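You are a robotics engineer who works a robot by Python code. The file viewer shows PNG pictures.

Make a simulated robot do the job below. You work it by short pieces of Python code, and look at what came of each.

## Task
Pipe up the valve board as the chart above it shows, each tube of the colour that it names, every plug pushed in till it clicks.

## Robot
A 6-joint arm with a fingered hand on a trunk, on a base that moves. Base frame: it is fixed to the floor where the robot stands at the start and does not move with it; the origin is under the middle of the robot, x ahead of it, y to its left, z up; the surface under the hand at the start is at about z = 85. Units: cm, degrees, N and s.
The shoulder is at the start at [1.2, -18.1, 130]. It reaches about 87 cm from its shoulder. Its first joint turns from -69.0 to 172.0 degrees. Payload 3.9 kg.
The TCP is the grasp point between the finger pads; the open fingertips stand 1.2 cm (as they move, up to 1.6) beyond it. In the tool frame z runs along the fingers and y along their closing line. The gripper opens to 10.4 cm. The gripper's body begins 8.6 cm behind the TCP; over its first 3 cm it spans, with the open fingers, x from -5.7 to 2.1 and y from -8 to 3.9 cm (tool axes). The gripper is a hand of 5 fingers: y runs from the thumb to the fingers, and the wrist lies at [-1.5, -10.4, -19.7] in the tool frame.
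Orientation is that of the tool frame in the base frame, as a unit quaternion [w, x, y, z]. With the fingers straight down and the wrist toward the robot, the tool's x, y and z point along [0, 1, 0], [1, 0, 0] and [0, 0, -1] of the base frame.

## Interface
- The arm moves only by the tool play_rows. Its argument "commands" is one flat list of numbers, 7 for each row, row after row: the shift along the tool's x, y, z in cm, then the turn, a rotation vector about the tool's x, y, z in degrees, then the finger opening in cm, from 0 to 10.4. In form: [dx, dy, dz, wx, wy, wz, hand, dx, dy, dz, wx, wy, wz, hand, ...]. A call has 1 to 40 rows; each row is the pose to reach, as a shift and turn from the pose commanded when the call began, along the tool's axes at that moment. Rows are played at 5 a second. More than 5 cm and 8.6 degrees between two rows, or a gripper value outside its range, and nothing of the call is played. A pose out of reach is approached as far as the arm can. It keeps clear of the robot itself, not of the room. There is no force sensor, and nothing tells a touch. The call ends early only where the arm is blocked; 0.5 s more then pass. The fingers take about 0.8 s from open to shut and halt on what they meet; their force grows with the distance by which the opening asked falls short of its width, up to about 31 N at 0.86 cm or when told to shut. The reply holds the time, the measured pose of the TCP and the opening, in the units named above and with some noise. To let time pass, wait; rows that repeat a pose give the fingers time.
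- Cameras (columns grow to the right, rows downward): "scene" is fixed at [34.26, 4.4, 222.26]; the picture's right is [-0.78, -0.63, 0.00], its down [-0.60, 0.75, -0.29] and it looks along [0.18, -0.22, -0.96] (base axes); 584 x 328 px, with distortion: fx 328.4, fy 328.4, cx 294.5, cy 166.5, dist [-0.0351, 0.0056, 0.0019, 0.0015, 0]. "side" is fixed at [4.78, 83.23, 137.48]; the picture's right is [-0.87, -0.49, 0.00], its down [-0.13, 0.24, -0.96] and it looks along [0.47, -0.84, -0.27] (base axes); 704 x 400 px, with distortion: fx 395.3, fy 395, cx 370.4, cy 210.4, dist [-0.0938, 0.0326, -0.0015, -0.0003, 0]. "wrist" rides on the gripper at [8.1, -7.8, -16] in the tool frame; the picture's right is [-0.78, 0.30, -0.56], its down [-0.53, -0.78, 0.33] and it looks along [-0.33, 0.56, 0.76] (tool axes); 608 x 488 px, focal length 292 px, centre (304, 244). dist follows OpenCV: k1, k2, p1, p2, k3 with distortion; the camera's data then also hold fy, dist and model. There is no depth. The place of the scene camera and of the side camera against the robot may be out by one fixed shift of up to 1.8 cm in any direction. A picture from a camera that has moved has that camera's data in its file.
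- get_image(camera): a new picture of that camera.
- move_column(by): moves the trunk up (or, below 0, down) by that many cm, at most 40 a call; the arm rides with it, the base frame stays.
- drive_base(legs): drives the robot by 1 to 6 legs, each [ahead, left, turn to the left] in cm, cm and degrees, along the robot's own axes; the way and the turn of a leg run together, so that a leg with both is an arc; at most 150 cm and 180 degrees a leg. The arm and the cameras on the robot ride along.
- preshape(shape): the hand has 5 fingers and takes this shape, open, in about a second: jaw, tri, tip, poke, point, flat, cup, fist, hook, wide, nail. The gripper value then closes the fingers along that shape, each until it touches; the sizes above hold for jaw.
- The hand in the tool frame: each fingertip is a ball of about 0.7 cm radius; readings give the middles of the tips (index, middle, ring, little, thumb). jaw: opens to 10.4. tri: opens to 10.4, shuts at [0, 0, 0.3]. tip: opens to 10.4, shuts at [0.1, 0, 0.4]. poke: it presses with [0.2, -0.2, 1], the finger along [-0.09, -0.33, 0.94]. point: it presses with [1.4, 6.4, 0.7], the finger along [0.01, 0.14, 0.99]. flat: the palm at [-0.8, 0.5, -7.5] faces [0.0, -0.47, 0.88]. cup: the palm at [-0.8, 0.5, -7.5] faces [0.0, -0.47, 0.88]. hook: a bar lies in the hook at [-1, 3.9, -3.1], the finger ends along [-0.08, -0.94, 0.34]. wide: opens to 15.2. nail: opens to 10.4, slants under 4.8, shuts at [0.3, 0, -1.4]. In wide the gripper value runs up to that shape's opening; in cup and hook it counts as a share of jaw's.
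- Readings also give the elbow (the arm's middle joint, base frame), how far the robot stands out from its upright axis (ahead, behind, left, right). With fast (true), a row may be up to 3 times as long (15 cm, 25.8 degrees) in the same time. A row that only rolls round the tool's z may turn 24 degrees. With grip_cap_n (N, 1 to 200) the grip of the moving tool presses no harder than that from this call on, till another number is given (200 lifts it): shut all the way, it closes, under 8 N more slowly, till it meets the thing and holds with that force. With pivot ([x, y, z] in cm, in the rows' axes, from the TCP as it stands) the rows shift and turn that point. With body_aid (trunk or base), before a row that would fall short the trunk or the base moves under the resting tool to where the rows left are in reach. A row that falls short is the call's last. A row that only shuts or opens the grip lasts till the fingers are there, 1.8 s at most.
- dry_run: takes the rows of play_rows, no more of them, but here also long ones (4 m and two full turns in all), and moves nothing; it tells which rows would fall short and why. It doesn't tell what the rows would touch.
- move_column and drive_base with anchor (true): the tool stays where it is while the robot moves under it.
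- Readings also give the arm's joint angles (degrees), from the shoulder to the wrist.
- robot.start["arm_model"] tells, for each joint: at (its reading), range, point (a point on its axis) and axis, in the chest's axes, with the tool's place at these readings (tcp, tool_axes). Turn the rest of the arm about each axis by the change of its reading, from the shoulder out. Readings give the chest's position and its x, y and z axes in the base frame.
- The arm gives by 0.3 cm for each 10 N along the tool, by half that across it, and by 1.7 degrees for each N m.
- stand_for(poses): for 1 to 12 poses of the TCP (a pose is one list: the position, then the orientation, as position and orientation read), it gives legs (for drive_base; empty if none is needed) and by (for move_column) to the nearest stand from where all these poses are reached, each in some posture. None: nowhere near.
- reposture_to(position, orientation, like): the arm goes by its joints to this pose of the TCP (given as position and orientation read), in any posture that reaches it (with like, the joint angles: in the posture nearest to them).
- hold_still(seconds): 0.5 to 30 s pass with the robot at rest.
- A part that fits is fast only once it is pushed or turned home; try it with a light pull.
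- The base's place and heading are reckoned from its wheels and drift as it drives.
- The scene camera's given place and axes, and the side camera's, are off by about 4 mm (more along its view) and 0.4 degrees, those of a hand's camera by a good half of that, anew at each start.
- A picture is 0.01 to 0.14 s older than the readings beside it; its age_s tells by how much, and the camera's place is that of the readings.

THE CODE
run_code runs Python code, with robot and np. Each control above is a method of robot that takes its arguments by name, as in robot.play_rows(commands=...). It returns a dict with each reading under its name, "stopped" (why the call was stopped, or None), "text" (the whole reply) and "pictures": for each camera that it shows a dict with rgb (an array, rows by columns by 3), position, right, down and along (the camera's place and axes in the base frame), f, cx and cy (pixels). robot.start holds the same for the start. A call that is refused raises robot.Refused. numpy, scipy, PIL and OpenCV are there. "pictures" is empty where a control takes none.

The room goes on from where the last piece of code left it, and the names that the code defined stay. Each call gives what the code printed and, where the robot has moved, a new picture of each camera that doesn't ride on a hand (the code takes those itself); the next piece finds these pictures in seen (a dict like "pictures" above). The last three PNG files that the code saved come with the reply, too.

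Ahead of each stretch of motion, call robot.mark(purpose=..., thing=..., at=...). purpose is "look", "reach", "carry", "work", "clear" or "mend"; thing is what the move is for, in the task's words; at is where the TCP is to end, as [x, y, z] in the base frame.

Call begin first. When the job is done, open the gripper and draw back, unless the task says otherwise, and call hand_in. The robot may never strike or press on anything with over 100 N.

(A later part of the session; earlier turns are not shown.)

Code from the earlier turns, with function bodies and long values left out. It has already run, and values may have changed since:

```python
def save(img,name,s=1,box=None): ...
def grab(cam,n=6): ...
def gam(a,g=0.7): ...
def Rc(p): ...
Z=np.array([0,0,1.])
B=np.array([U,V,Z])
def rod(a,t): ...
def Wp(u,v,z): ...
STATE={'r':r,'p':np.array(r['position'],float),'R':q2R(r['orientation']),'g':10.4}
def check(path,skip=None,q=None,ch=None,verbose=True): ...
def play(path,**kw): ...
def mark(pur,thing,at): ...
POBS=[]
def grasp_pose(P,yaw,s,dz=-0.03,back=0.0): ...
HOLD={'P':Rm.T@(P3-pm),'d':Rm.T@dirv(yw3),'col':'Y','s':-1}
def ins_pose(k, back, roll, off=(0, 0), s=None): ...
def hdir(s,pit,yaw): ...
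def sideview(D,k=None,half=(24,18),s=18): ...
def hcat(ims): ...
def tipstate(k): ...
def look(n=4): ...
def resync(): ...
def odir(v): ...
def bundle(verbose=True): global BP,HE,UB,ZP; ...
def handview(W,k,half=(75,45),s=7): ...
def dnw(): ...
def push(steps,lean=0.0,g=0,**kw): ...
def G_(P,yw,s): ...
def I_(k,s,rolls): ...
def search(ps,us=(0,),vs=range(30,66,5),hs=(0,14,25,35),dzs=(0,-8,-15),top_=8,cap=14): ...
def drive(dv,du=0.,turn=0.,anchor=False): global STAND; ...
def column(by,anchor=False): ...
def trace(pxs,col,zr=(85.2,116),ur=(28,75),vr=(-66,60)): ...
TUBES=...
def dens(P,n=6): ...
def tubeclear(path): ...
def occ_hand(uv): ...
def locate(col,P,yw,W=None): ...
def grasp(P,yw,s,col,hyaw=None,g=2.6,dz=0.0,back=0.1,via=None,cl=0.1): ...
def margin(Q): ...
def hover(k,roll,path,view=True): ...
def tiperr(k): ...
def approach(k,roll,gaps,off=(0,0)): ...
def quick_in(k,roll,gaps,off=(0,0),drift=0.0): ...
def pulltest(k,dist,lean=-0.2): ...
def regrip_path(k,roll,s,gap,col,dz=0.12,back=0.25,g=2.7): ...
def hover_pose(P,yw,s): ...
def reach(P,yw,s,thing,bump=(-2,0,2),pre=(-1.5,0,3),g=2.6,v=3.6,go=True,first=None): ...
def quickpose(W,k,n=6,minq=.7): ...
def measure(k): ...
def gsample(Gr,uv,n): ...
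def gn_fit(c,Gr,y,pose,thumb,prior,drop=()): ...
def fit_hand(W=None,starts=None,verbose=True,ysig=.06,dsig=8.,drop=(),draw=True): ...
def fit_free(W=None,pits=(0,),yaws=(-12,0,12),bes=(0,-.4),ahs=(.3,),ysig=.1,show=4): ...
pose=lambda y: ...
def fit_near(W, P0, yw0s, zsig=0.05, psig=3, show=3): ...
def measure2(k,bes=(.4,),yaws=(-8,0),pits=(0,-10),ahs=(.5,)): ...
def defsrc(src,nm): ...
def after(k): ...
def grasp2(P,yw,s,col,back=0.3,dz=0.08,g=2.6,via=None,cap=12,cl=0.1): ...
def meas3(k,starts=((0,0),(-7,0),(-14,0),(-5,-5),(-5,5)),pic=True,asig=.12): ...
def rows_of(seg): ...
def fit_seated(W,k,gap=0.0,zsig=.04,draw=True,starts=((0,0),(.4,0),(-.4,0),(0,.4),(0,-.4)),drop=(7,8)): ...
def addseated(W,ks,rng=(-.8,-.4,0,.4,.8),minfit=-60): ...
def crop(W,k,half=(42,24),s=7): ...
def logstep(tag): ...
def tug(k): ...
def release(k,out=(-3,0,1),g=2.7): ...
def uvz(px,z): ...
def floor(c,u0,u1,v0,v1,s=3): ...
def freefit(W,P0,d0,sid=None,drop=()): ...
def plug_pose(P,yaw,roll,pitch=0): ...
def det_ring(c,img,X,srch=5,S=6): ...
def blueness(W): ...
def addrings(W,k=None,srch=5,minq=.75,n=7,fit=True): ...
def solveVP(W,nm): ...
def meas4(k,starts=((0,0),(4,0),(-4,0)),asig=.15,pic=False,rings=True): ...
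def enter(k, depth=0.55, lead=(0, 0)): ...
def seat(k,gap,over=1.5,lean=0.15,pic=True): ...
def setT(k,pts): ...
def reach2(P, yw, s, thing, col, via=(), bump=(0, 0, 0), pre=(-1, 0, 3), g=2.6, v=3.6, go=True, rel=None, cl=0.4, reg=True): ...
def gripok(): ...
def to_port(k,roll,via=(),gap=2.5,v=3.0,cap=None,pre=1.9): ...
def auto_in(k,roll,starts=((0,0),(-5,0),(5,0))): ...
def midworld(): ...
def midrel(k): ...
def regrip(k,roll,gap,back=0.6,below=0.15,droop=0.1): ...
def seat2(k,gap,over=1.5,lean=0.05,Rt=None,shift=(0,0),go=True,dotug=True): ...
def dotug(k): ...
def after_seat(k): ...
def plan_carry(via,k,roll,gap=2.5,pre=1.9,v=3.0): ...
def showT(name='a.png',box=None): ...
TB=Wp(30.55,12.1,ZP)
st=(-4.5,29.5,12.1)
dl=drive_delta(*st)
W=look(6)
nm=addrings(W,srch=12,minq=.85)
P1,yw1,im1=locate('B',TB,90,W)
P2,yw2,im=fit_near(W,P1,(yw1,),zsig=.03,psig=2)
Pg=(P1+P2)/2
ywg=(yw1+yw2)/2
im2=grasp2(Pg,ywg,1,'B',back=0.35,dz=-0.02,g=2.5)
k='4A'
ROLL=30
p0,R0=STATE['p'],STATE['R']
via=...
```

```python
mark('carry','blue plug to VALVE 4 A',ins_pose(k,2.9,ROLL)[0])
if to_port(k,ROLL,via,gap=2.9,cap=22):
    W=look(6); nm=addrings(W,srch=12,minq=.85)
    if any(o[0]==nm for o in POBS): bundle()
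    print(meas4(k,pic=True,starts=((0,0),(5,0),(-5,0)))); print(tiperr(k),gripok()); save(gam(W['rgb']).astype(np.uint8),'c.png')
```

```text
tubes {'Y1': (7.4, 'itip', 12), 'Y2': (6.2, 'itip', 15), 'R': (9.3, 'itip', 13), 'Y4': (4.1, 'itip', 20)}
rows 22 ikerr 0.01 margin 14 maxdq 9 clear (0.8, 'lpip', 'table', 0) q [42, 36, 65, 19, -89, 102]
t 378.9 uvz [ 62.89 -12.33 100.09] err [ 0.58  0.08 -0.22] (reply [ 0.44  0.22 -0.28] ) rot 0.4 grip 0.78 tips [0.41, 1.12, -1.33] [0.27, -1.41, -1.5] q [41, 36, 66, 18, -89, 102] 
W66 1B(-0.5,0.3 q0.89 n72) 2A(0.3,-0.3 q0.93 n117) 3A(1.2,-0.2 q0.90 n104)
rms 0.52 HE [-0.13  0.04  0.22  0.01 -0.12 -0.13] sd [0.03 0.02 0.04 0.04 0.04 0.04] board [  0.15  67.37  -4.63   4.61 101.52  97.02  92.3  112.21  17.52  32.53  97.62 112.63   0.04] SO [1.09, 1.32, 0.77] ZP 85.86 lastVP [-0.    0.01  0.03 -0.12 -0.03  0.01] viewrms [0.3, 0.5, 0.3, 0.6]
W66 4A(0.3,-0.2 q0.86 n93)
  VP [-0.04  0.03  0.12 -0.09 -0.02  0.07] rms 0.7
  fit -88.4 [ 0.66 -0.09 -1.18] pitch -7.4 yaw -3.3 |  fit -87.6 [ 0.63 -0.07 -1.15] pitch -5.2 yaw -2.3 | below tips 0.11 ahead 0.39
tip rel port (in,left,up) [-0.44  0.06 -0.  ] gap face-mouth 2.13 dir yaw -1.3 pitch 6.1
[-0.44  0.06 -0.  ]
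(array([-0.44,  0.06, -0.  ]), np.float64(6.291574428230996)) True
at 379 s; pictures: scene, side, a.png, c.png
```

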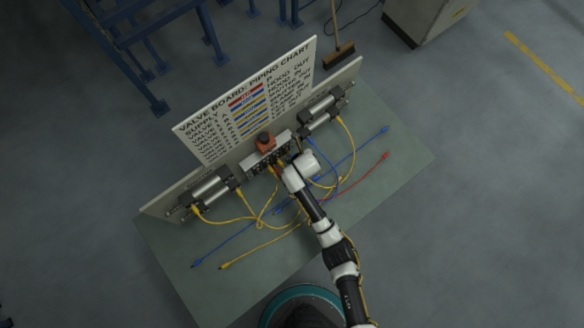

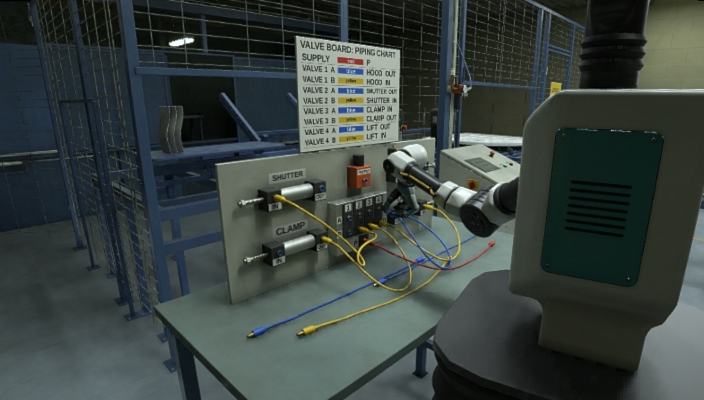

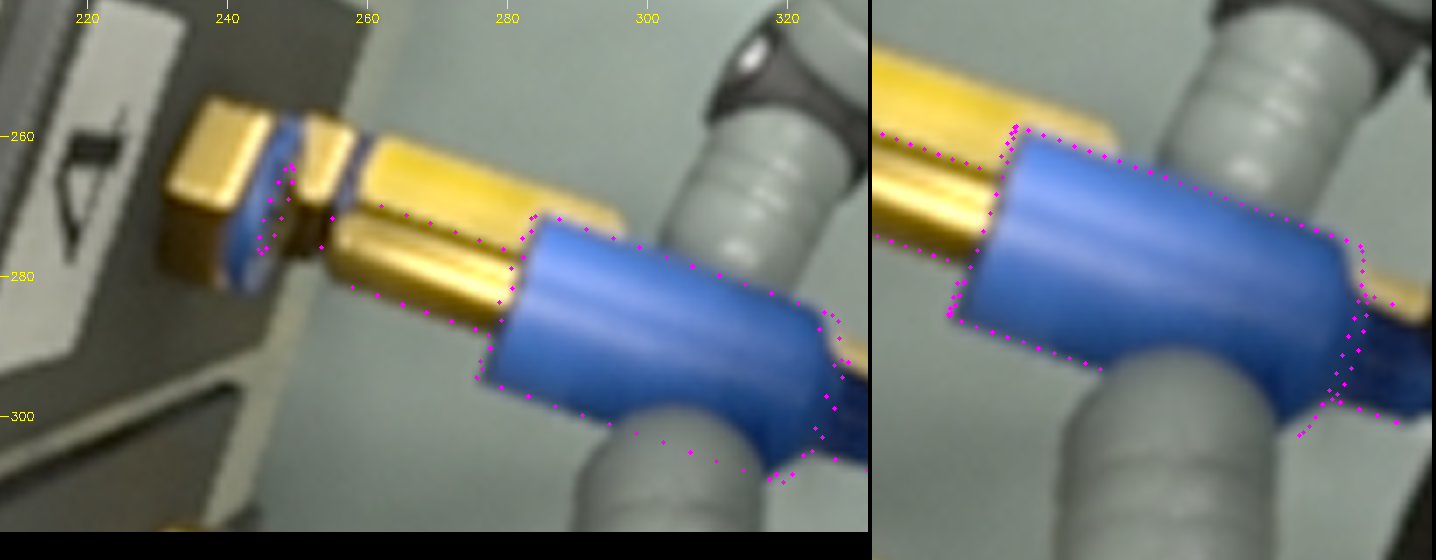

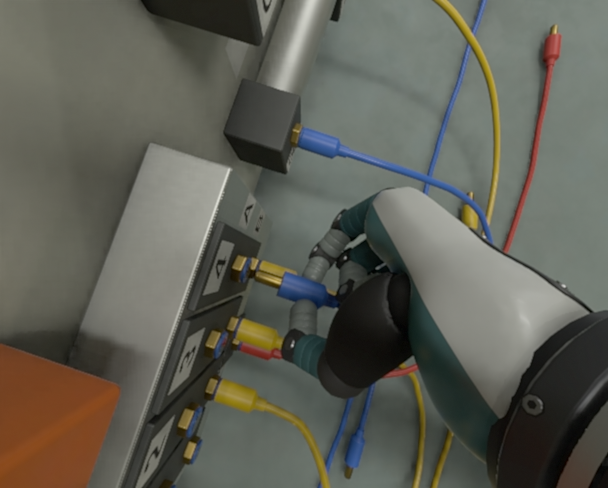

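```python
D=grab('side',16); save(hcat([sideview(D,k,(16,14),28)]),'a.png')
for pit in (0,-3,-6,-9,-12):
    sv=dict(HOLD); s_=1; ft=np.array(STATE['r']['fingertips']); mid=(ft[0]+ft[4])/2; HOLD['d']=hdir(1,pit,-2); fit_hand(starts=[(0,0)],dsig=1.0,draw=False,asig=.2); tipstate(k); HOLD.update(sv)
```

```text
  fit -84.5 [ 0.6  -0.05 -1.12] pitch -1.1 yaw -0.7 | below tips 0.15 ahead 0.36
tip rel port (in,left,up) [-0.45  0.11 -0.46] gap face-mouth 2.15 dir yaw -0.5 pitch -0.7
  fit -87.0 [ 0.61 -0.06 -1.13] pitch -3.5 yaw -1.6 | below tips 0.15 ahead 0.37
tip rel port (in,left,up) [-0.44  0.09 -0.3 ] gap face-mouth 2.14 dir yaw -0.9 pitch 1.9
  fit -87.8 [ 0.63 -0.08 -1.15] pitch -5.7 yaw -2.5 | below tips 0.13 ahead 0.37
tip rel port (in,left,up) [-0.44  0.07 -0.14] gap face-mouth 2.14 dir yaw -1.2 pitch 4.2
  fit -88.0 [ 0.65 -0.09 -1.16] pitch -7.8 yaw -3.3 | below tips 0.13 ahead 0.37
tip rel port (in,left,up) [-0.45  0.05 -0.01] gap face-mouth 2.14 dir yaw -1.5 pitch 6.4
  fit -86.1 [ 0.67 -0.1  -1.18] pitch -10.1 yaw -4.2 | below tips 0.12 ahead 0.39
tip rel port (in,left,up) [-0.45  0.04  0.15] gap face-mouth 2.12 dir yaw -1.8 pitch 8.9
at 379 s; pictures: a.png
```

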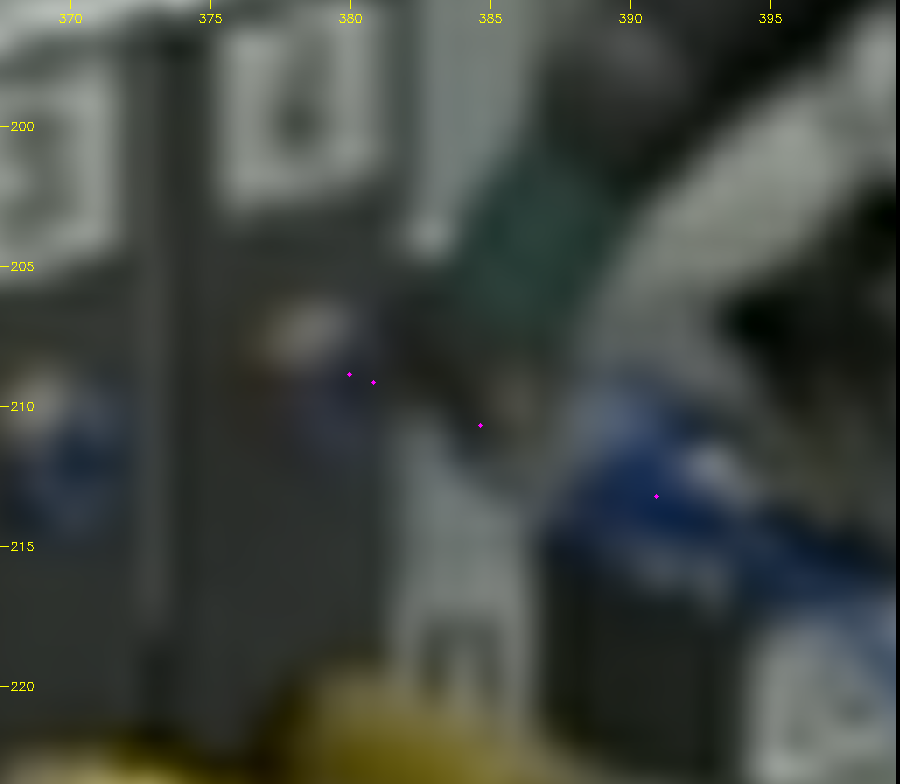

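```python
HOLD['d']=hdir(1,-5,-2); fit_hand(starts=[(0,0)],dsig=1.0,draw=False,asig=.2); HOLD['P']=HOLD['P']+0.04*np.array([0.47,0,-0.88]); tipstate(k); HS=dict(HOLD)
mark('work','plug into VALVE 4 A',ins_pose(k,0,ROLL)[0])
approach(k,ROLL,[2.0]); W=look(6); nm=addrings(W,k,srch=4,minq=.8,n=6); solveVP(W,nm); tipstate(k)
fit_hand(starts=[(0,0)],dsig=1.5,draw=False,asig=.2); tipstate(k); save(handview(W,k,(62,38),9),'a.png')
```

```text
fit -87.7 [ 0.63 -0.07 -1.15] pitch -5.2 yaw -2.3 | below tips 0.13 ahead 0.37
tip rel port (in,left,up) [-0.44  0.06 -0.15] gap face-mouth 2.14 dir yaw -1.1 pitch 3.7
rows 1 ikerr 0.00 margin 22 maxdq 9 clear (3.1, 'itip', '4B', 0) q [47, 34, 57, 16, -90, 97]
t 380.0 uvz [ 62.81 -12.41 100.4 ] err [-0.15  0.03  0.09] (reply [-0.14  0.08  0.01] ) rot 0.3 grip 0.79 tips [0.41, 1.12, -1.33] [0.27, -1.41, -1.5] q [46, 34, 60, 17, -92, 98] 
W67 4A(1.5,1.0 q0.83 n80) 3A(1.2,1.5 q0.90 n88) 2A(1.3,1.2 q0.92 n100) 1B(0.5,2.8 q0.85 n63)
  VP [-0.11  0.03  0.03 -0.29 -0.05 -0.01] rms 1.3
tip rel port (in,left,up) [-0.35 -0.02  0.03] gap face-mouth 2.05 dir yaw -0.0 pitch -0.0
  fit -88.6 [ 0.64 -0.08 -1.17] pitch -5.8 yaw -2.5 | below tips 0.11 ahead 0.37
tip rel port (in,left,up) [-0.35 -0.01  0.06] gap face-mouth 2.05 dir yaw -0.1 pitch 0.6
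at 380 s; pictures: scene, side, a.png
```

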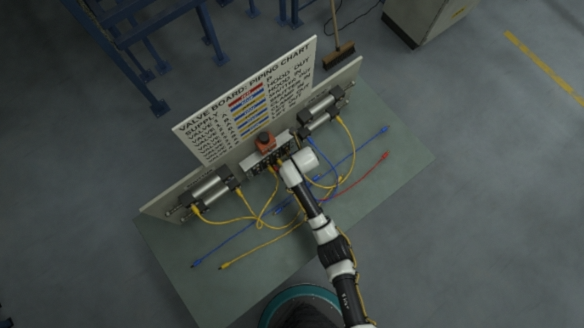

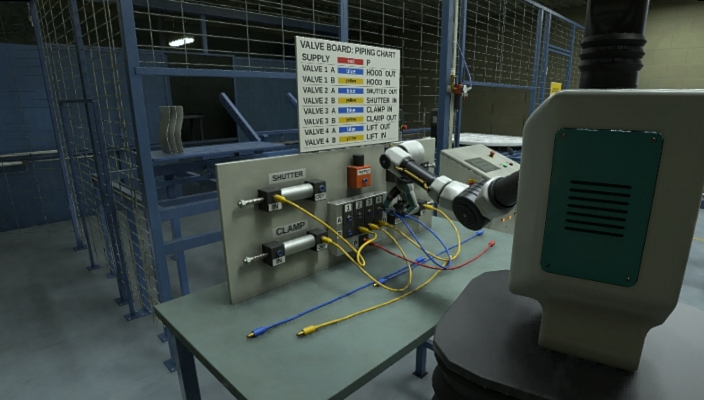

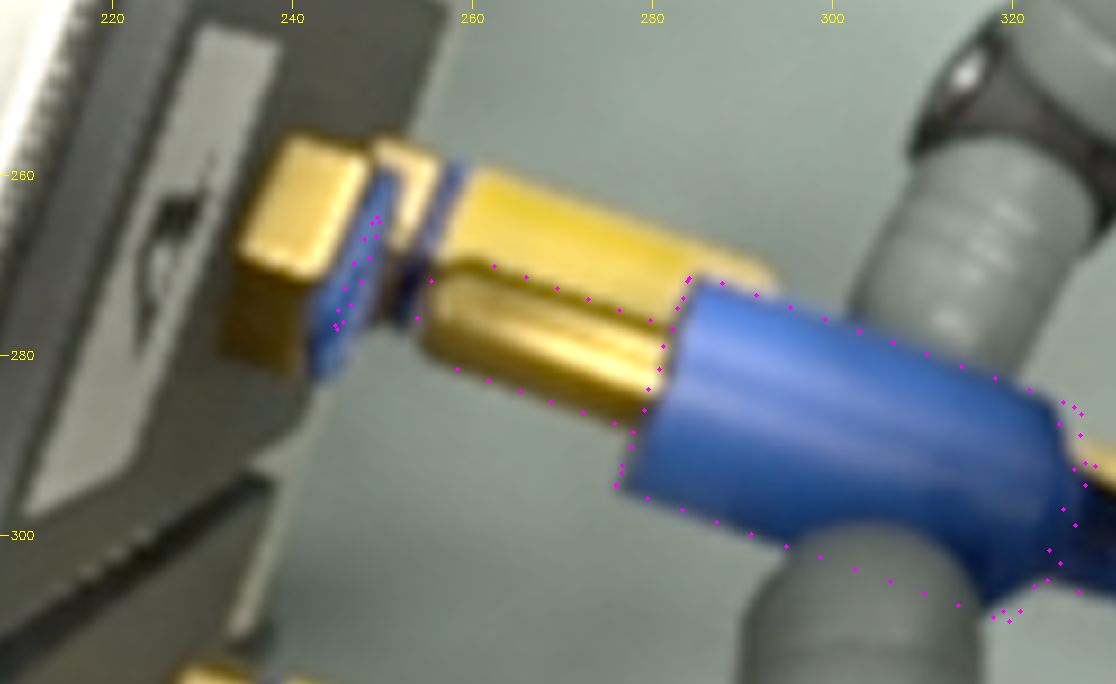

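```python
defsrc('''
def state1(k,dsig=1.5,asig=.2,tag='in',rings=True):
    W=look(6)
    if rings: nm=addrings(W,k,srch=4,minq=.85,n=6); solveVP(W,nm)
    fit_hand(starts=[(0,0)],dsig=dsig,draw=False,asig=asig); tipstate(k); print(logstep(tag)[:4],midrel(k)); save(handview(W,k,(62,38),9),'a.png')
''','state1')
enter(k,0.8); state1(k)
```

```text
t 381.7 uvz [ 63.95 -12.34 100.17] err [-0.12  0.12 -0.13] (reply [-0.34  0.15 -0.1 ] ) rot 0.4 grip 0.67 tips [0.4, 0.81, -1.42] [0.2, -1.2, -1.56] q [50, 33, 54, 14, -89, 97] 
W68 4A(-0.8,0.5 q0.87 n70) 3A(-1.0,0.2 q0.92 n77) 2A(-1.3,0.2 q0.89 n89)
  VP [ 0.05 -0.02 -0.02 -0.02 -0.02  0.11] rms 0.4
  fit -52.0 [ 0.91 -0.17 -1.38] pitch -7.1 yaw -0.7 | below tips -0.11 ahead 0.61
tip rel port (in,left,up) [ 0.81 -0.14  0.18] gap face-mouth 0.88 dir yaw -2.5 pitch 0.6
('in', 64.2, -0.25, 0.0093) [-2.86  0.11  0.07]
at 382 s; pictures: scene, side, a.png
```

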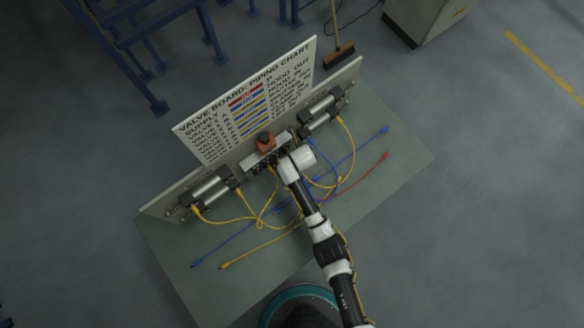

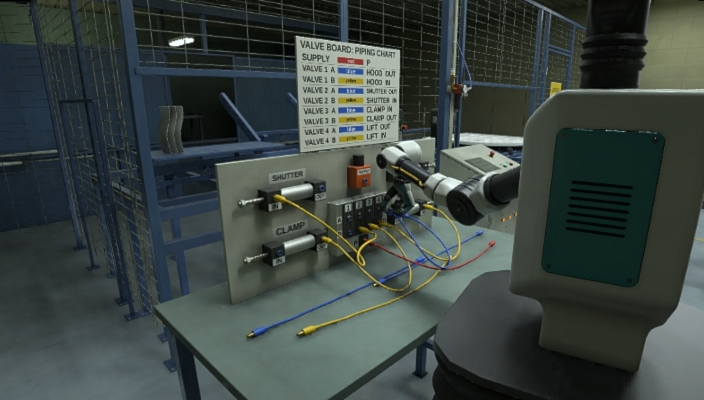

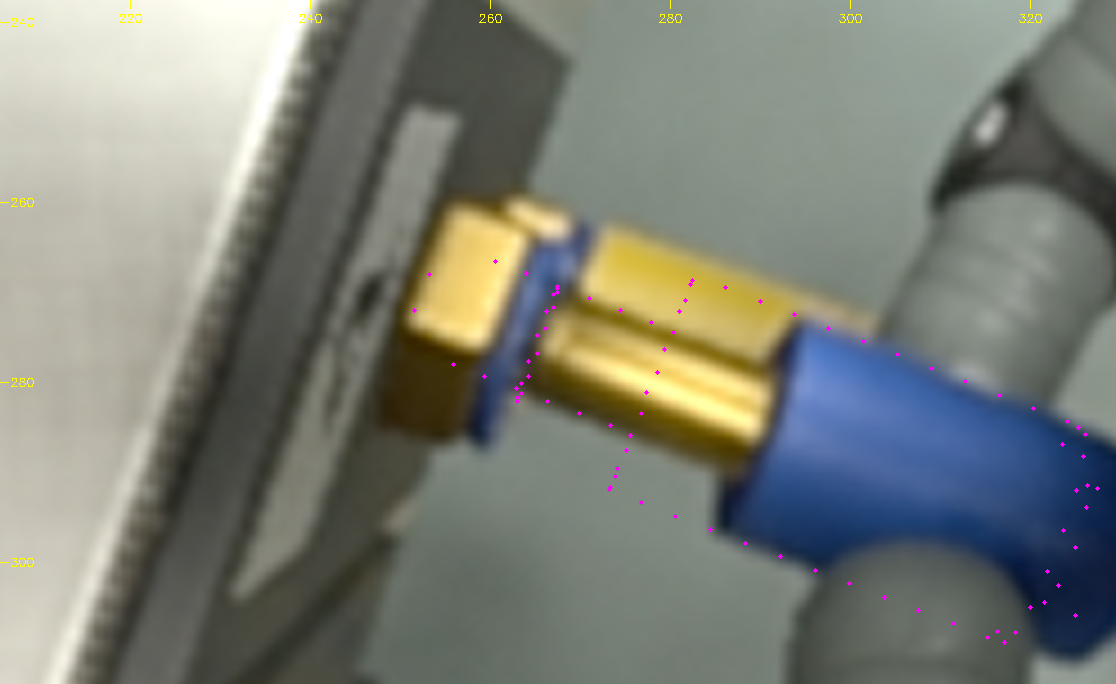

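```python
HOLD.update(HS); W=STATE['W']
P,d,im=fit_free(W,pits=(-5,-13,-21),yaws=(-8,0),bes=(-.6,0,.6),ahs=(-.3,),ysig=.2,show=8)
HOLD.update(P=P,d=d); tipstate(k); print(midrel(k)); D=grab('side',16); save(hcat([im,sideview(D,k,(16,14),24)]),'a.png')
```

```text
-102.3 [ 0.16 -0.03 -1.4 ] [-7.28 -0.76] below 0.13 ahead -0.10
 -102.0 [ 0.16 -0.06 -1.44] [-7.59 -1.28] below 0.10 ahead -0.11
 -101.7 [ 0.17 -0.1  -1.52] [-12.17  -3.29] below 0.01 ahead -0.14
 -101.6 [ 0.17 -0.07 -1.46] [-8.36 -1.56] below 0.07 ahead -0.12
 -101.0 [ 0.22 -0.14 -1.58] [-7.76 -1.21] below -0.06 ahead -0.10
 -100.8 [ 0.11  0.02 -1.32] [-9.46 -1.79] below 0.23 ahead -0.13
 -100.4 [ 0.24 -0.18 -1.68] [-10.91  -2.55] below -0.16 ahead -0.11
 -99.6 [ 0.09  0.04 -1.26] [-7.74 -1.62] below 0.29 ahead -0.13
tip rel port (in,left,up) [ 0.1  -0.09 -0.09] gap face-mouth 1.60 dir yaw -2.5 pitch 0.8
[-2.86  0.11  0.07]
at 382 s; pictures: a.png
```

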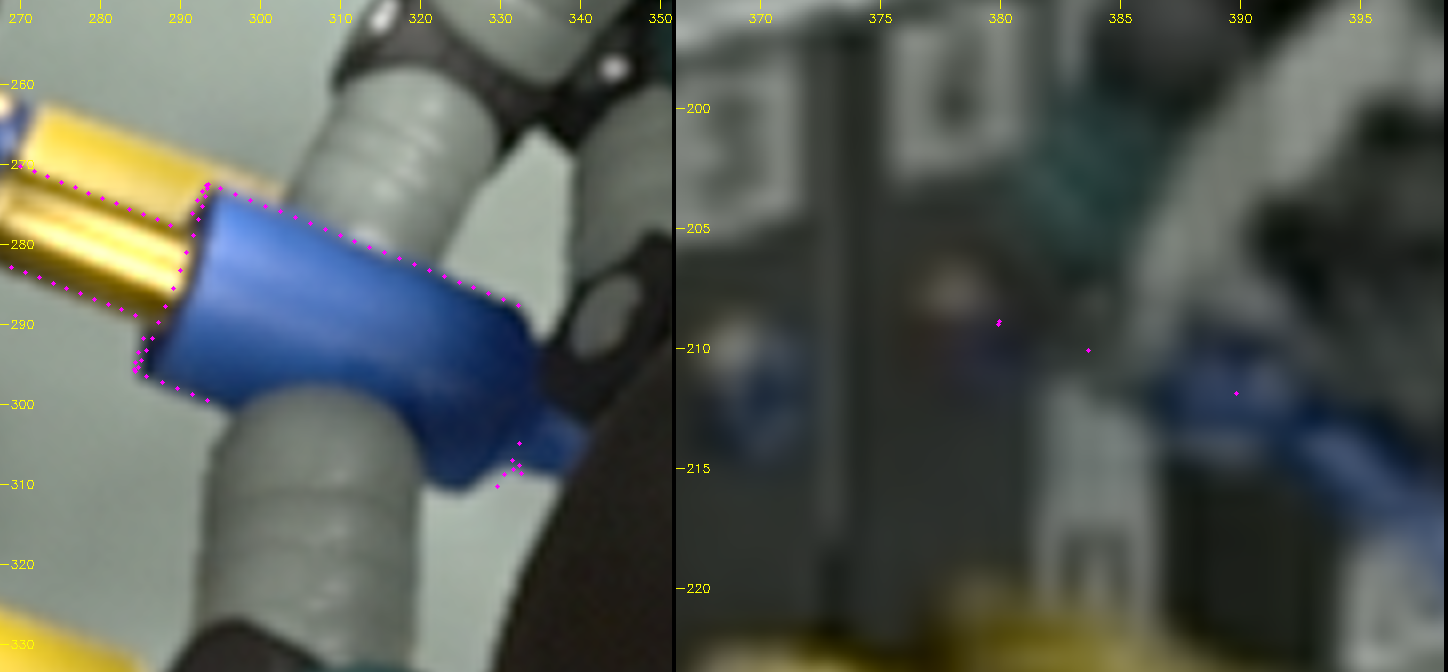

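```python
mark('mend','blue plug at VALVE 4 A',STATE['p']); resync(); push([-0.55,-1.1]); W=look(8); nm=addrings(W,k,srch=4,minq=.85,n=6); solveVP(W,nm)
P,d,im=fit_free(W,pits=(-5,-10,-15),yaws=(-3,),bes=(-.3,.1),ahs=(-.1,),ysig=.08,show=6); HOLD.update(P=P,d=d); tipstate(k)
defsrc('''
def sidezoom(k,half=(18,12),s=26,cam='side',n=32,D=None,extra=()):
    D=D or grab(cam,n); c=adj(D,cD if cam=='side' else cS); pm,Rm=o2w(*meas()); Pw=pm+Rm@HOLD['P']; dw=Rm@HOLD['d']; m=pjd(c,PT[k]-1.0*UB)[0]; x0,y0=int(m[0]-half[0]),int(m[1]-half[1])
    a=np.asarray(c['rgb'],np.float32)[y0:y0+2*half[1],x0:x0+2*half[0]]; a=cv2.resize(a,None,fx=s,fy=s,interpolation=cv2.INTER_LANCZOS4); lo,hi=np.percentile(a,[.5,97]); im=(np.clip((a-lo)/(hi-lo),0,1)**.7*255).astype(np.uint8).copy()
    f=lambda X:((pjd(c,X)-[x0,y0]+.5)*s).astype(np.int32)
    e=Pw-c['position']; n_=np.cross(dw,e); n_/=np.linalg.norm(n_)
    for s0,s1,r in ((-PH,PH,.8),(PH,PH+PINL,.36)):
        for sg in (1,-1):
            for t in np.linspace(s0,s1,6): cv2.circle(im,tuple(f(Pw+t*dw+sg*r*n_)[0]),2,(255,0,255),-1)
    for kk in PORTS:
        for t in np.arange(0,6.28,.4): cv2.circle(im,tuple(f(PT[kk]+.8*(np.cos(t)*VB+np.sin(t)*Z))[0]),2,(0,255,0),-1)
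    return im
''','sidezoom')
save(hcat([im,sidezoom(k)]),'a.png'); print(STATE['r']['fingertips'])
```

```text
t 382.6 uvz [ 62.85 -12.49 100.34] err [ 0.04 -0.12  0.15] (reply [ 0.   -0.03  0.07] ) rot 0.2 grip 0.45 tips [0.37, 0.83, -1.3] [0.29, -1.28, -1.48] q [46, 34, 60, 16, -92, 98] 
W69 3A(3.0,-0.7 q0.89 n89) 2A(3.5,-2.2 q0.90 n101) 1B(2.2,0.0 q0.85 n63)
  VP [-0.17  0.07 -0.11 -0.18 -0.04  0.  ] rms 1.7
 -85.9 [ 0.31 -0.14 -1.34] [-9.    1.88] below 0.06 ahead 0.00
 -85.1 [ 0.32 -0.18 -1.41] [-9.7   0.56] below -0.01 ahead -0.01
 -84.7 [ 0.3  -0.12 -1.32] [-9.87  1.53] below 0.08 ahead -0.00
 -84.3 [ 0.33 -0.15 -1.37] [-7.25  2.9 ] below 0.02 ahead 0.01
 -83.3 [ 0.36 -0.2  -1.48] [-11.11   1.9 ] below -0.09 ahead 0.00
 -77.5 [ 0.34 -0.19 -1.45] [-10.24   1.81] below -0.06 ahead -0.00
tip rel port (in,left,up) [-0.65 -0.23  0.23] gap face-mouth 2.35 dir yaw -5.6 pitch 1.2
[[0.37, 0.83, -1.3], [-0.86, -0.2, -5.88], [-2.52, -0.38, -6.59], [-3.69, -0.41, -7.15], [0.29, -1.28, -1.48]]
at 383 s; pictures: scene, side, a.png
```

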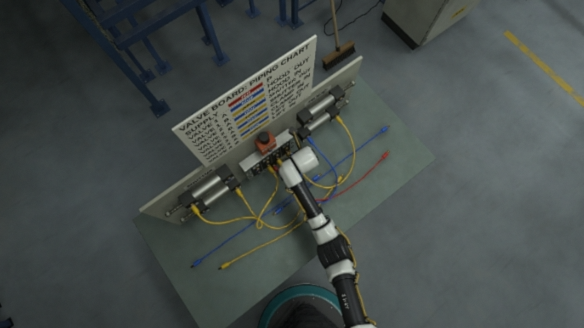

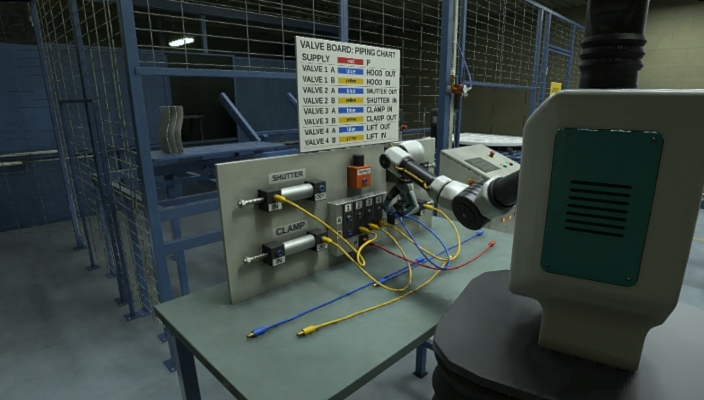

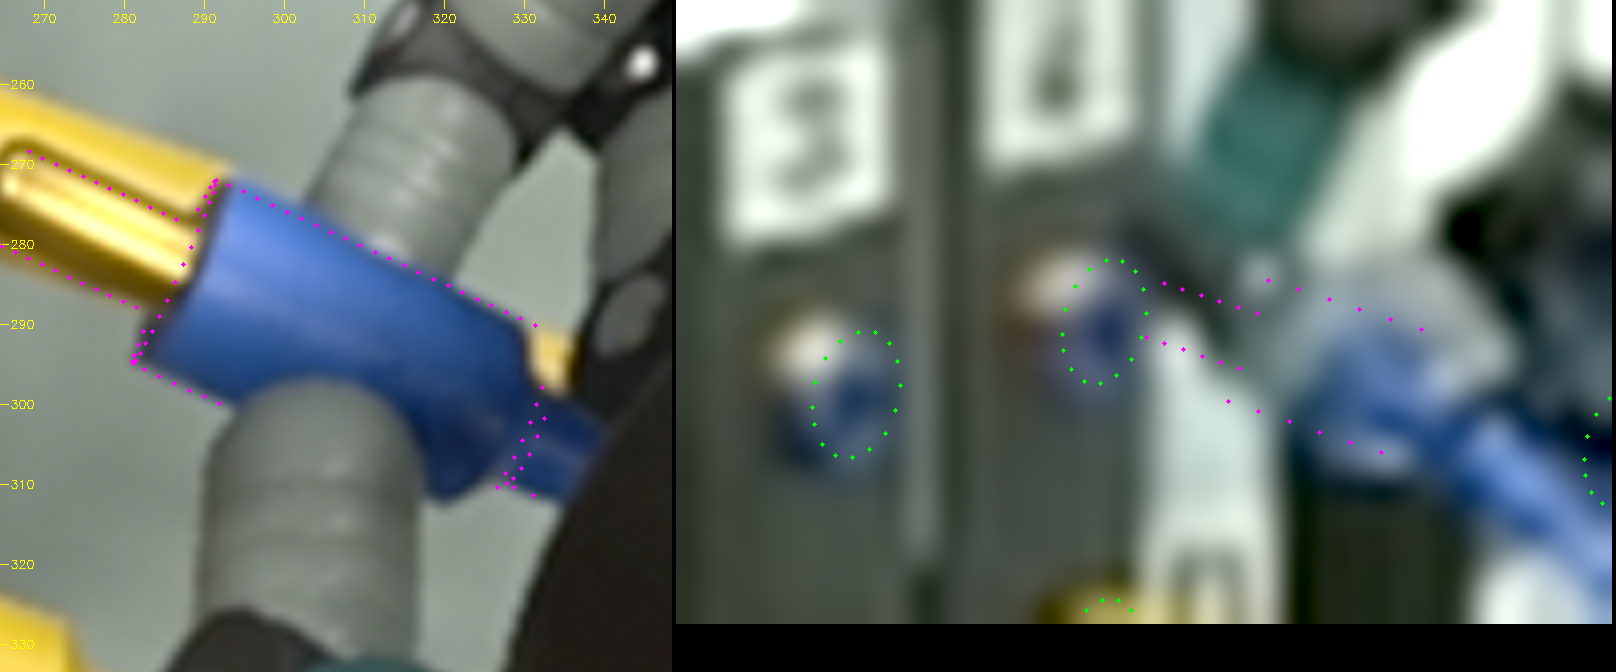

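```python
HOLD['d']=hdir(1,-12.5,0.5); HOLD['P']=np.array([0.31,-0.16,-1.38]); fit_hand(starts=[(0,0)],dsig=0.7,draw=False,asig=.2); tipstate(k)
mark('work','plug into VALVE 4 A',ins_pose(k,0,ROLL)[0])
if approach(k,ROLL,[2.05]): state1(k,dsig=0.7,rings=False); im=sidezoom(k); save(im,'c.png')
```

```text
fit -78.1 [ 0.31 -0.14 -1.37] pitch -12.5 yaw 0.8 | below tips 0.02 ahead -0.01
tip rel port (in,left,up) [-0.68 -0.28  0.44] gap face-mouth 2.36 dir yaw -6.5 pitch 4.7
rows 2 ikerr 0.00 margin 15 maxdq 8 clear (3.0, 'itip', '4B', 1) q [55, 33, 45, 14, -90, 87]
t 383.4 uvz [ 63.16 -12.41 100.22] err [ 0.04  0.05 -0.01] (reply [-0.14  0.01 -0.  ] ) rot 0.5 grip 0.45 tips [0.37, 0.83, -1.3] [0.29, -1.28, -1.48] q [54, 33, 48, 15, -91, 87] 
  fit -88.4 [ 0.31 -0.15 -1.37] pitch -12.9 yaw 1.9 | below tips 0.02 ahead -0.01
tip rel port (in,left,up) [-0.31 -0.   -0.01] gap face-mouth 2.01 dir yaw -1.0 pitch -0.1
('in', 63.26, -0.05, 0.0103) [-3.37  0.1   0.05]
at 383 s; pictures: scene, side, a.png, c.png
```

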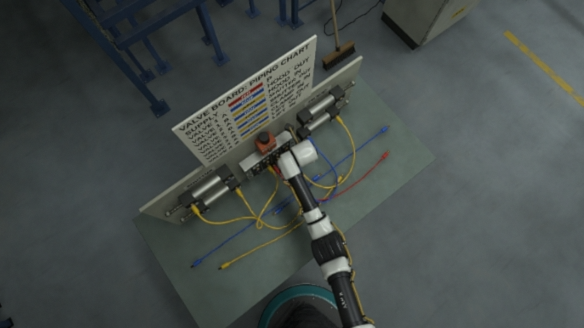

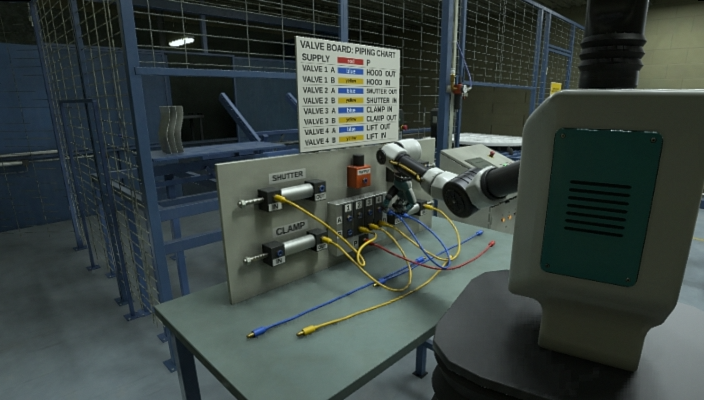

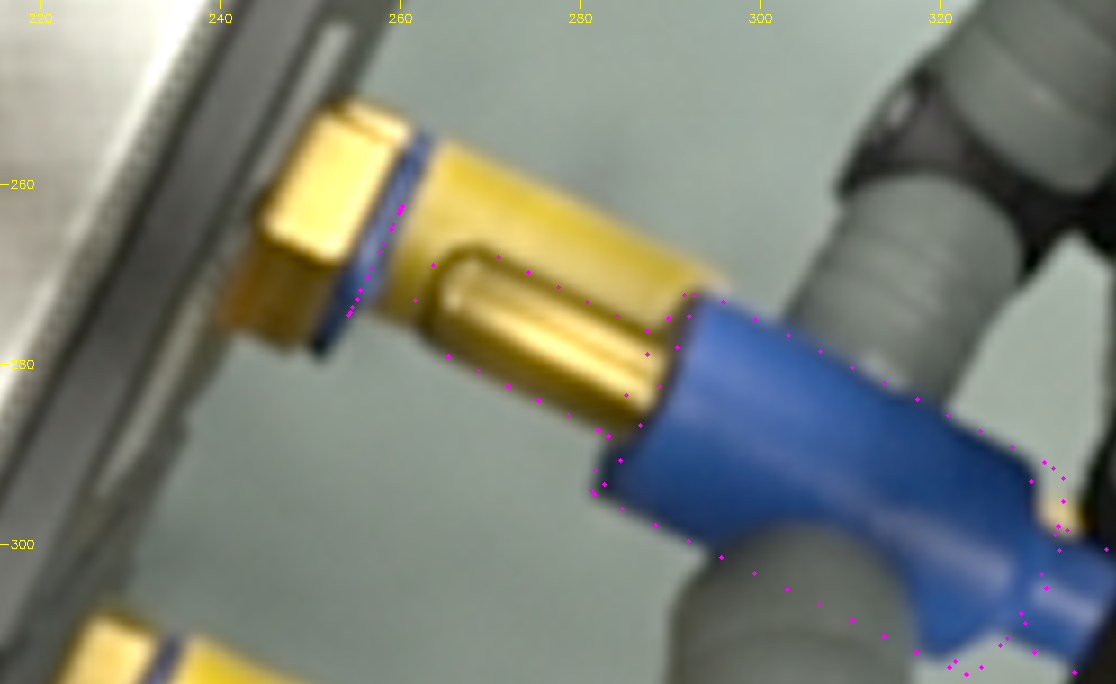

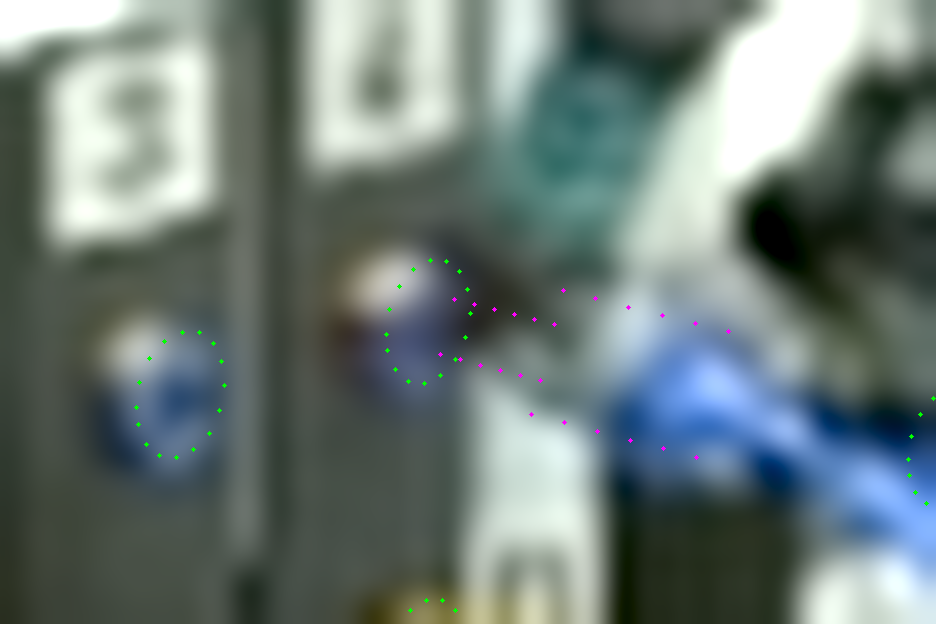

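```python
enter(k,0.45,lead=(-0.04,-0.03)); state1(k,dsig=0.7,rings=False,asig=.4)
```

```text
t 384.5 uvz [ 63.69 -12.37 100.3 ] err [-0.24  0.08  0.09] (reply [-0.21  0.11  0.02] ) rot 0.1 grip 0.45 tips [0.37, 0.83, -1.3] [0.29, -1.28, -1.48] q [57, 32, 44, 13, -89, 86] 
  fit -84.2 [ 0.35 -0.16 -1.39] pitch -12.4 yaw 1.8 | below tips -0.00 ahead 0.02
tip rel port (in,left,up) [0.24 0.05 0.06] gap face-mouth 1.46 dir yaw -0.8 pitch -0.5
('in', 64.06, -0.23, 0.0102) [-2.85  0.15  0.12]
at 385 s; pictures: scene, side, a.png
```

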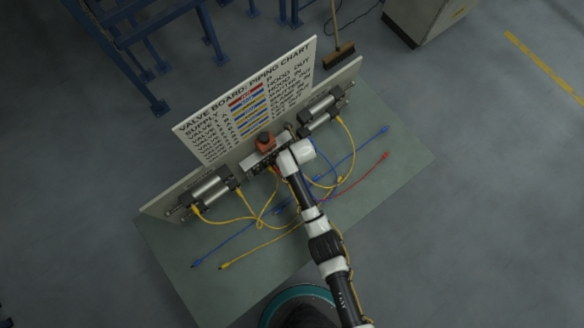

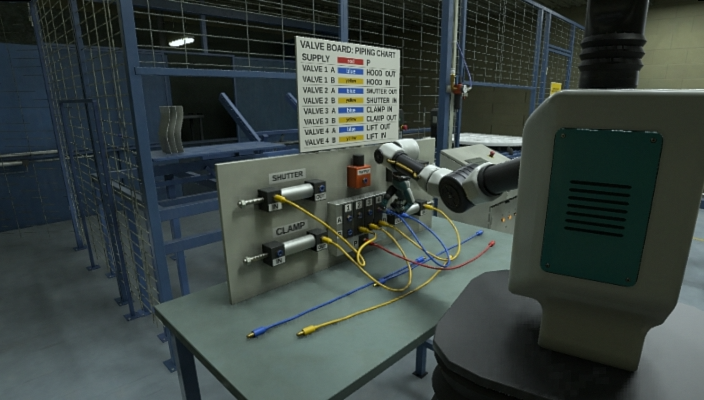

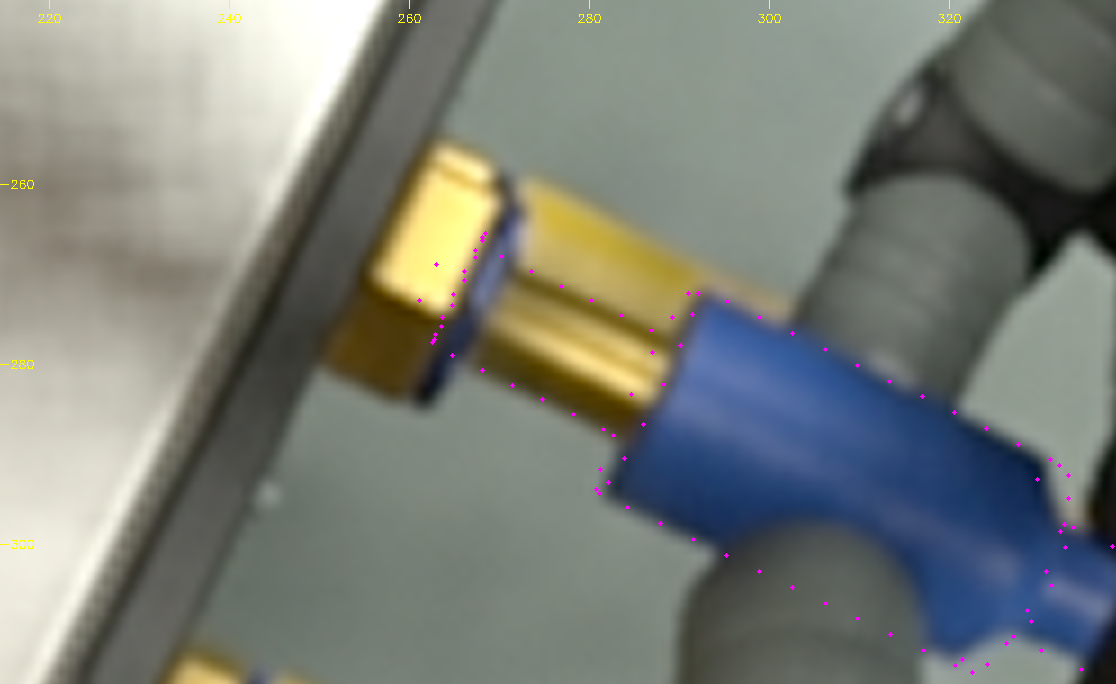

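```python
push([0.25,0.5]); state1(k,dsig=1.0,rings=False,asig=.4)
```

```text
t 385.4 uvz [ 64.16 -12.66 100.18] err [-0.27 -0.2  -0.02] (reply [-0.4   0.1  -0.08] ) rot 0.2 grip 0.47 tips [0.37, 0.83, -1.3] [0.17, -1.29, -1.51] q [58, 32, 41, 12, -88, 86] 
  fit -87.6 [ 0.32 -0.19 -1.49] pitch -11.2 yaw 0.7 | below tips -0.10 ahead 0.02
tip rel port (in,left,up) [ 0.66 -0.17  0.01] gap face-mouth 1.04 dir yaw 0.8 pitch -1.1
('in', 64.56, -0.33, 0.0096) [-2.43 -0.13  0.01]
at 385 s; pictures: scene, side, a.png
```

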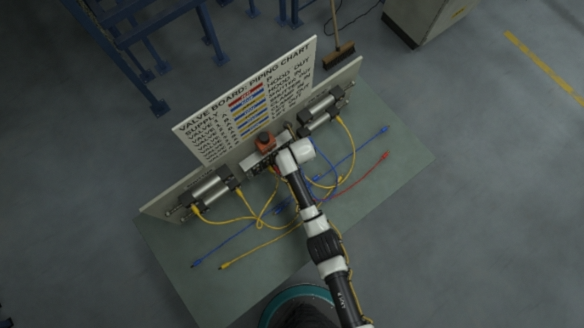

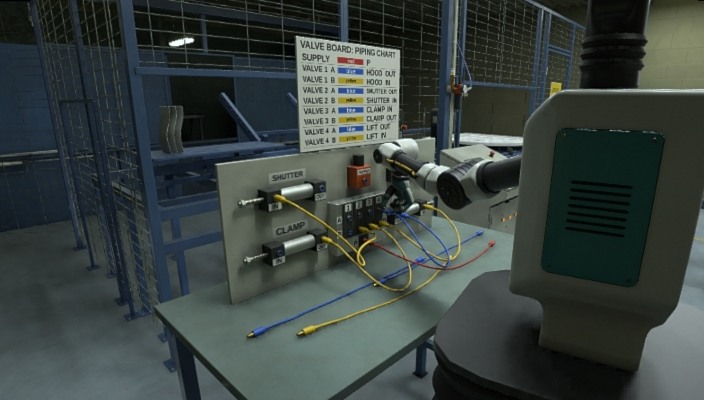

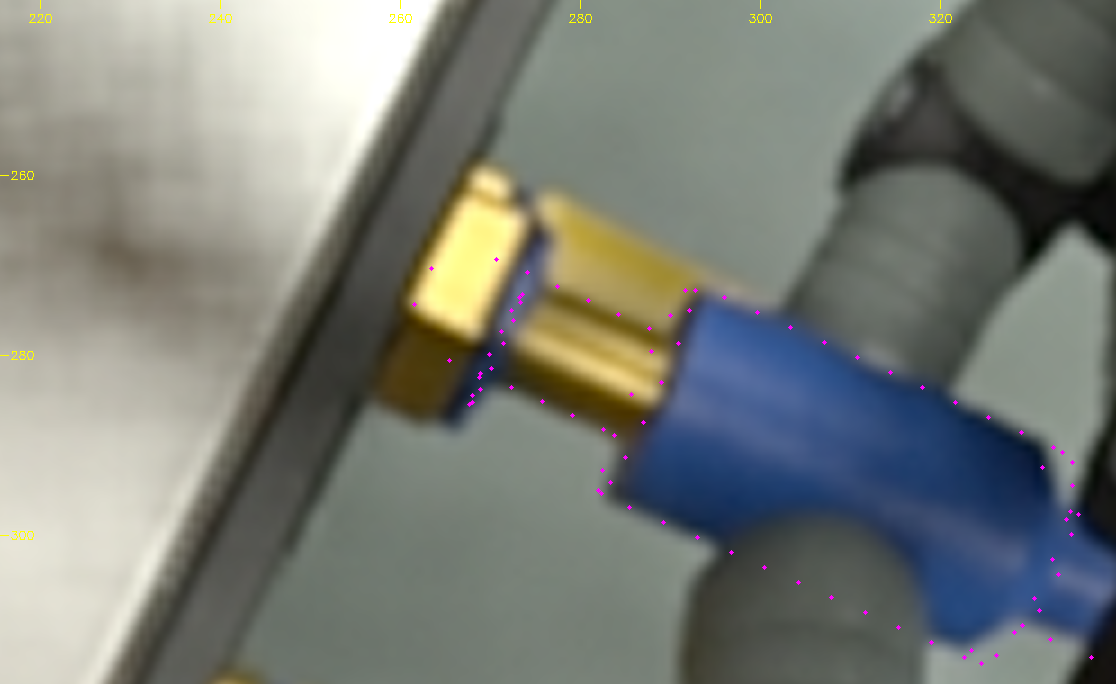

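```python
print(seat2(k,0.7,over=1.4,lean=0.0,shift=(0,-0.08)))
```

```text
rows 5 ikerr 0.13 margin -5 maxdq 11 clear (0.9, 'cam', 'board', 2) q [74, 30, 12, 5, -73, 82]
False
at 385 s; pictures: none, as the robot has not moved
```

```python
R0=STATE['R']
for a in (-5,5,8,11):
    Rt=R0@rod(np.array([0,1.,0]),np.radians(a)); print(a,(B@(Rt@np.array([-1.5,-10.4,-19.7]))).round(1),end=' '); seat2(k,0.7,over=1.4,lean=0.0,Rt=Rt,shift=(0,-0.08),go=False)
```

```text
-5 [-5.3 -0.8 21.7] rows 5 ikerr 2.15 margin -11 maxdq 39 clear (-0.6, 'cam', 'board', 2) q [81, 29, 2, 1, -72, 77]
5 [-8.5 -0.2 20.7] rows 5 ikerr 0.00 margin 10 maxdq 4 clear (1.7, 'itip', 'valve', 2) q [60, 31, 36, 12, -81, 88]
8 [-9.4  0.  20.2] rows 5 ikerr 0.00 margin 14 maxdq 8 clear (1.7, 'itip', 'valve', 2) q [56, 32, 43, 14, -81, 91]
11 [-10.3   0.3  19.8] rows 5 ikerr 0.00 margin 17 maxdq 13 clear (1.7, 'itip', 'valve', 2) q [52, 33, 49, 15, -81, 95]
at 385 s; pictures: none, as the robot has not moved
```

```python
p0,R0=STATE['p'],STATE['R']; ft=np.array(STATE['r']['fingertips']); mid=(ft[0]+ft[4])/2; G=p0+R0@mid; ub=odir(UB)
rows=[]
for f in (.25,.5,.75,1):
    R=R0@rod(np.array([0,1.,0]),np.radians(8*f)); rows.append((G+0.1*f*ub-0.08*f*Z-R@mid,R,0))
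check(rows,k); play(rows); HOLD['d']=hdir(1,-3.5,0.7); state1(k,dsig=3,rings=False,asig=.4)
```

```text
rows 4 ikerr 0.00 margin 12 maxdq 4 clear (2.8, 'cam', 'board', 0) q [51, 34, 51, 16, -85, 93]
t 386.7 uvz [ 64.43 -12.51 100.09] err [-0.3  -0.03 -0.07] (reply [-0.2   0.15 -0.2 ] ) rot 0.5 grip 0.39 tips [0.37, 0.83, -1.3] [0.34, -1.21, -1.48] q [49, 34, 54, 17, -87, 94] 
  fit -82.4 [ 0.3  -0.13 -1.51] pitch -3.6 yaw 2.5 | below tips -0.08 ahead -0.10
tip rel port (in,left,up) [ 0.7  -0.15 -0.18] gap face-mouth 1.00 dir yaw -0.9 pitch -2.0
('in', 64.86, -0.25, 0.0101) [-2.27 -0.   -0.11]
at 387 s; pictures: scene, side, a.png
```

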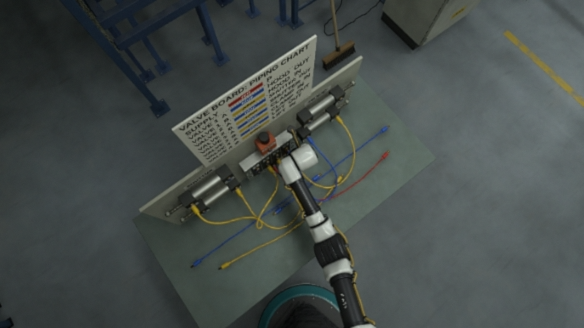

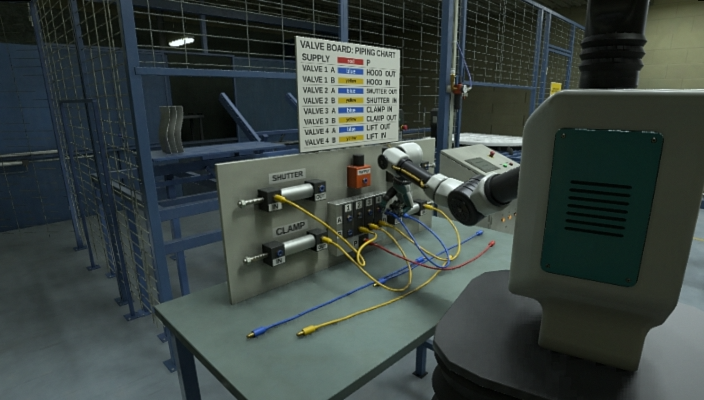

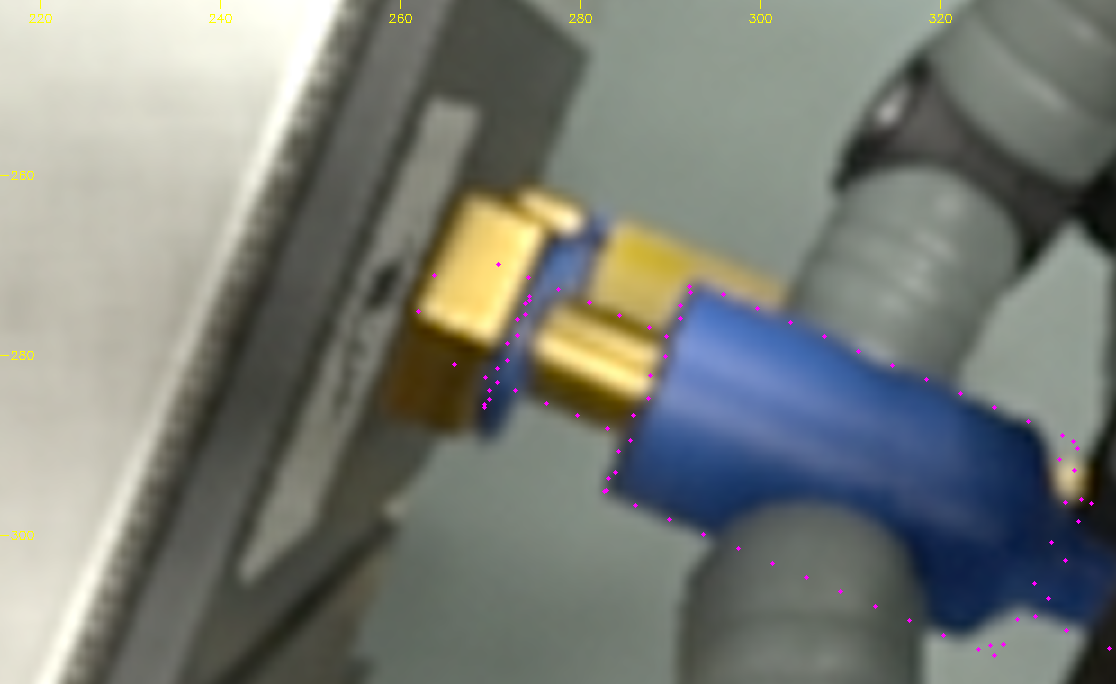

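```python
print(seat2(k,0.62,over=1.4,lean=0.0,shift=(0,0.03)))
```

```text
rows 5 ikerr 0.01 margin 14 maxdq 5 clear (1.7, 'itip', 'valve', 2) q [55, 32, 44, 14, -82, 91]
t 388.1 uvz [ 65.59 -12.54 100.05] err [-1.15 -0.04 -0.14] (reply [-1.34  0.04 -0.09] ) rot 0.8 grip 0.42 tips [0.37, 0.83, -1.3] [-0.32, -1.03, -1.74] q [56, 32, 43, 13, -82, 92] 
('press', 66.88, -1.25, 0.0046) tips rel port [-1.46 -0.09 -0.21]
True
at 388 s; pictures: scene, side, a.png
```

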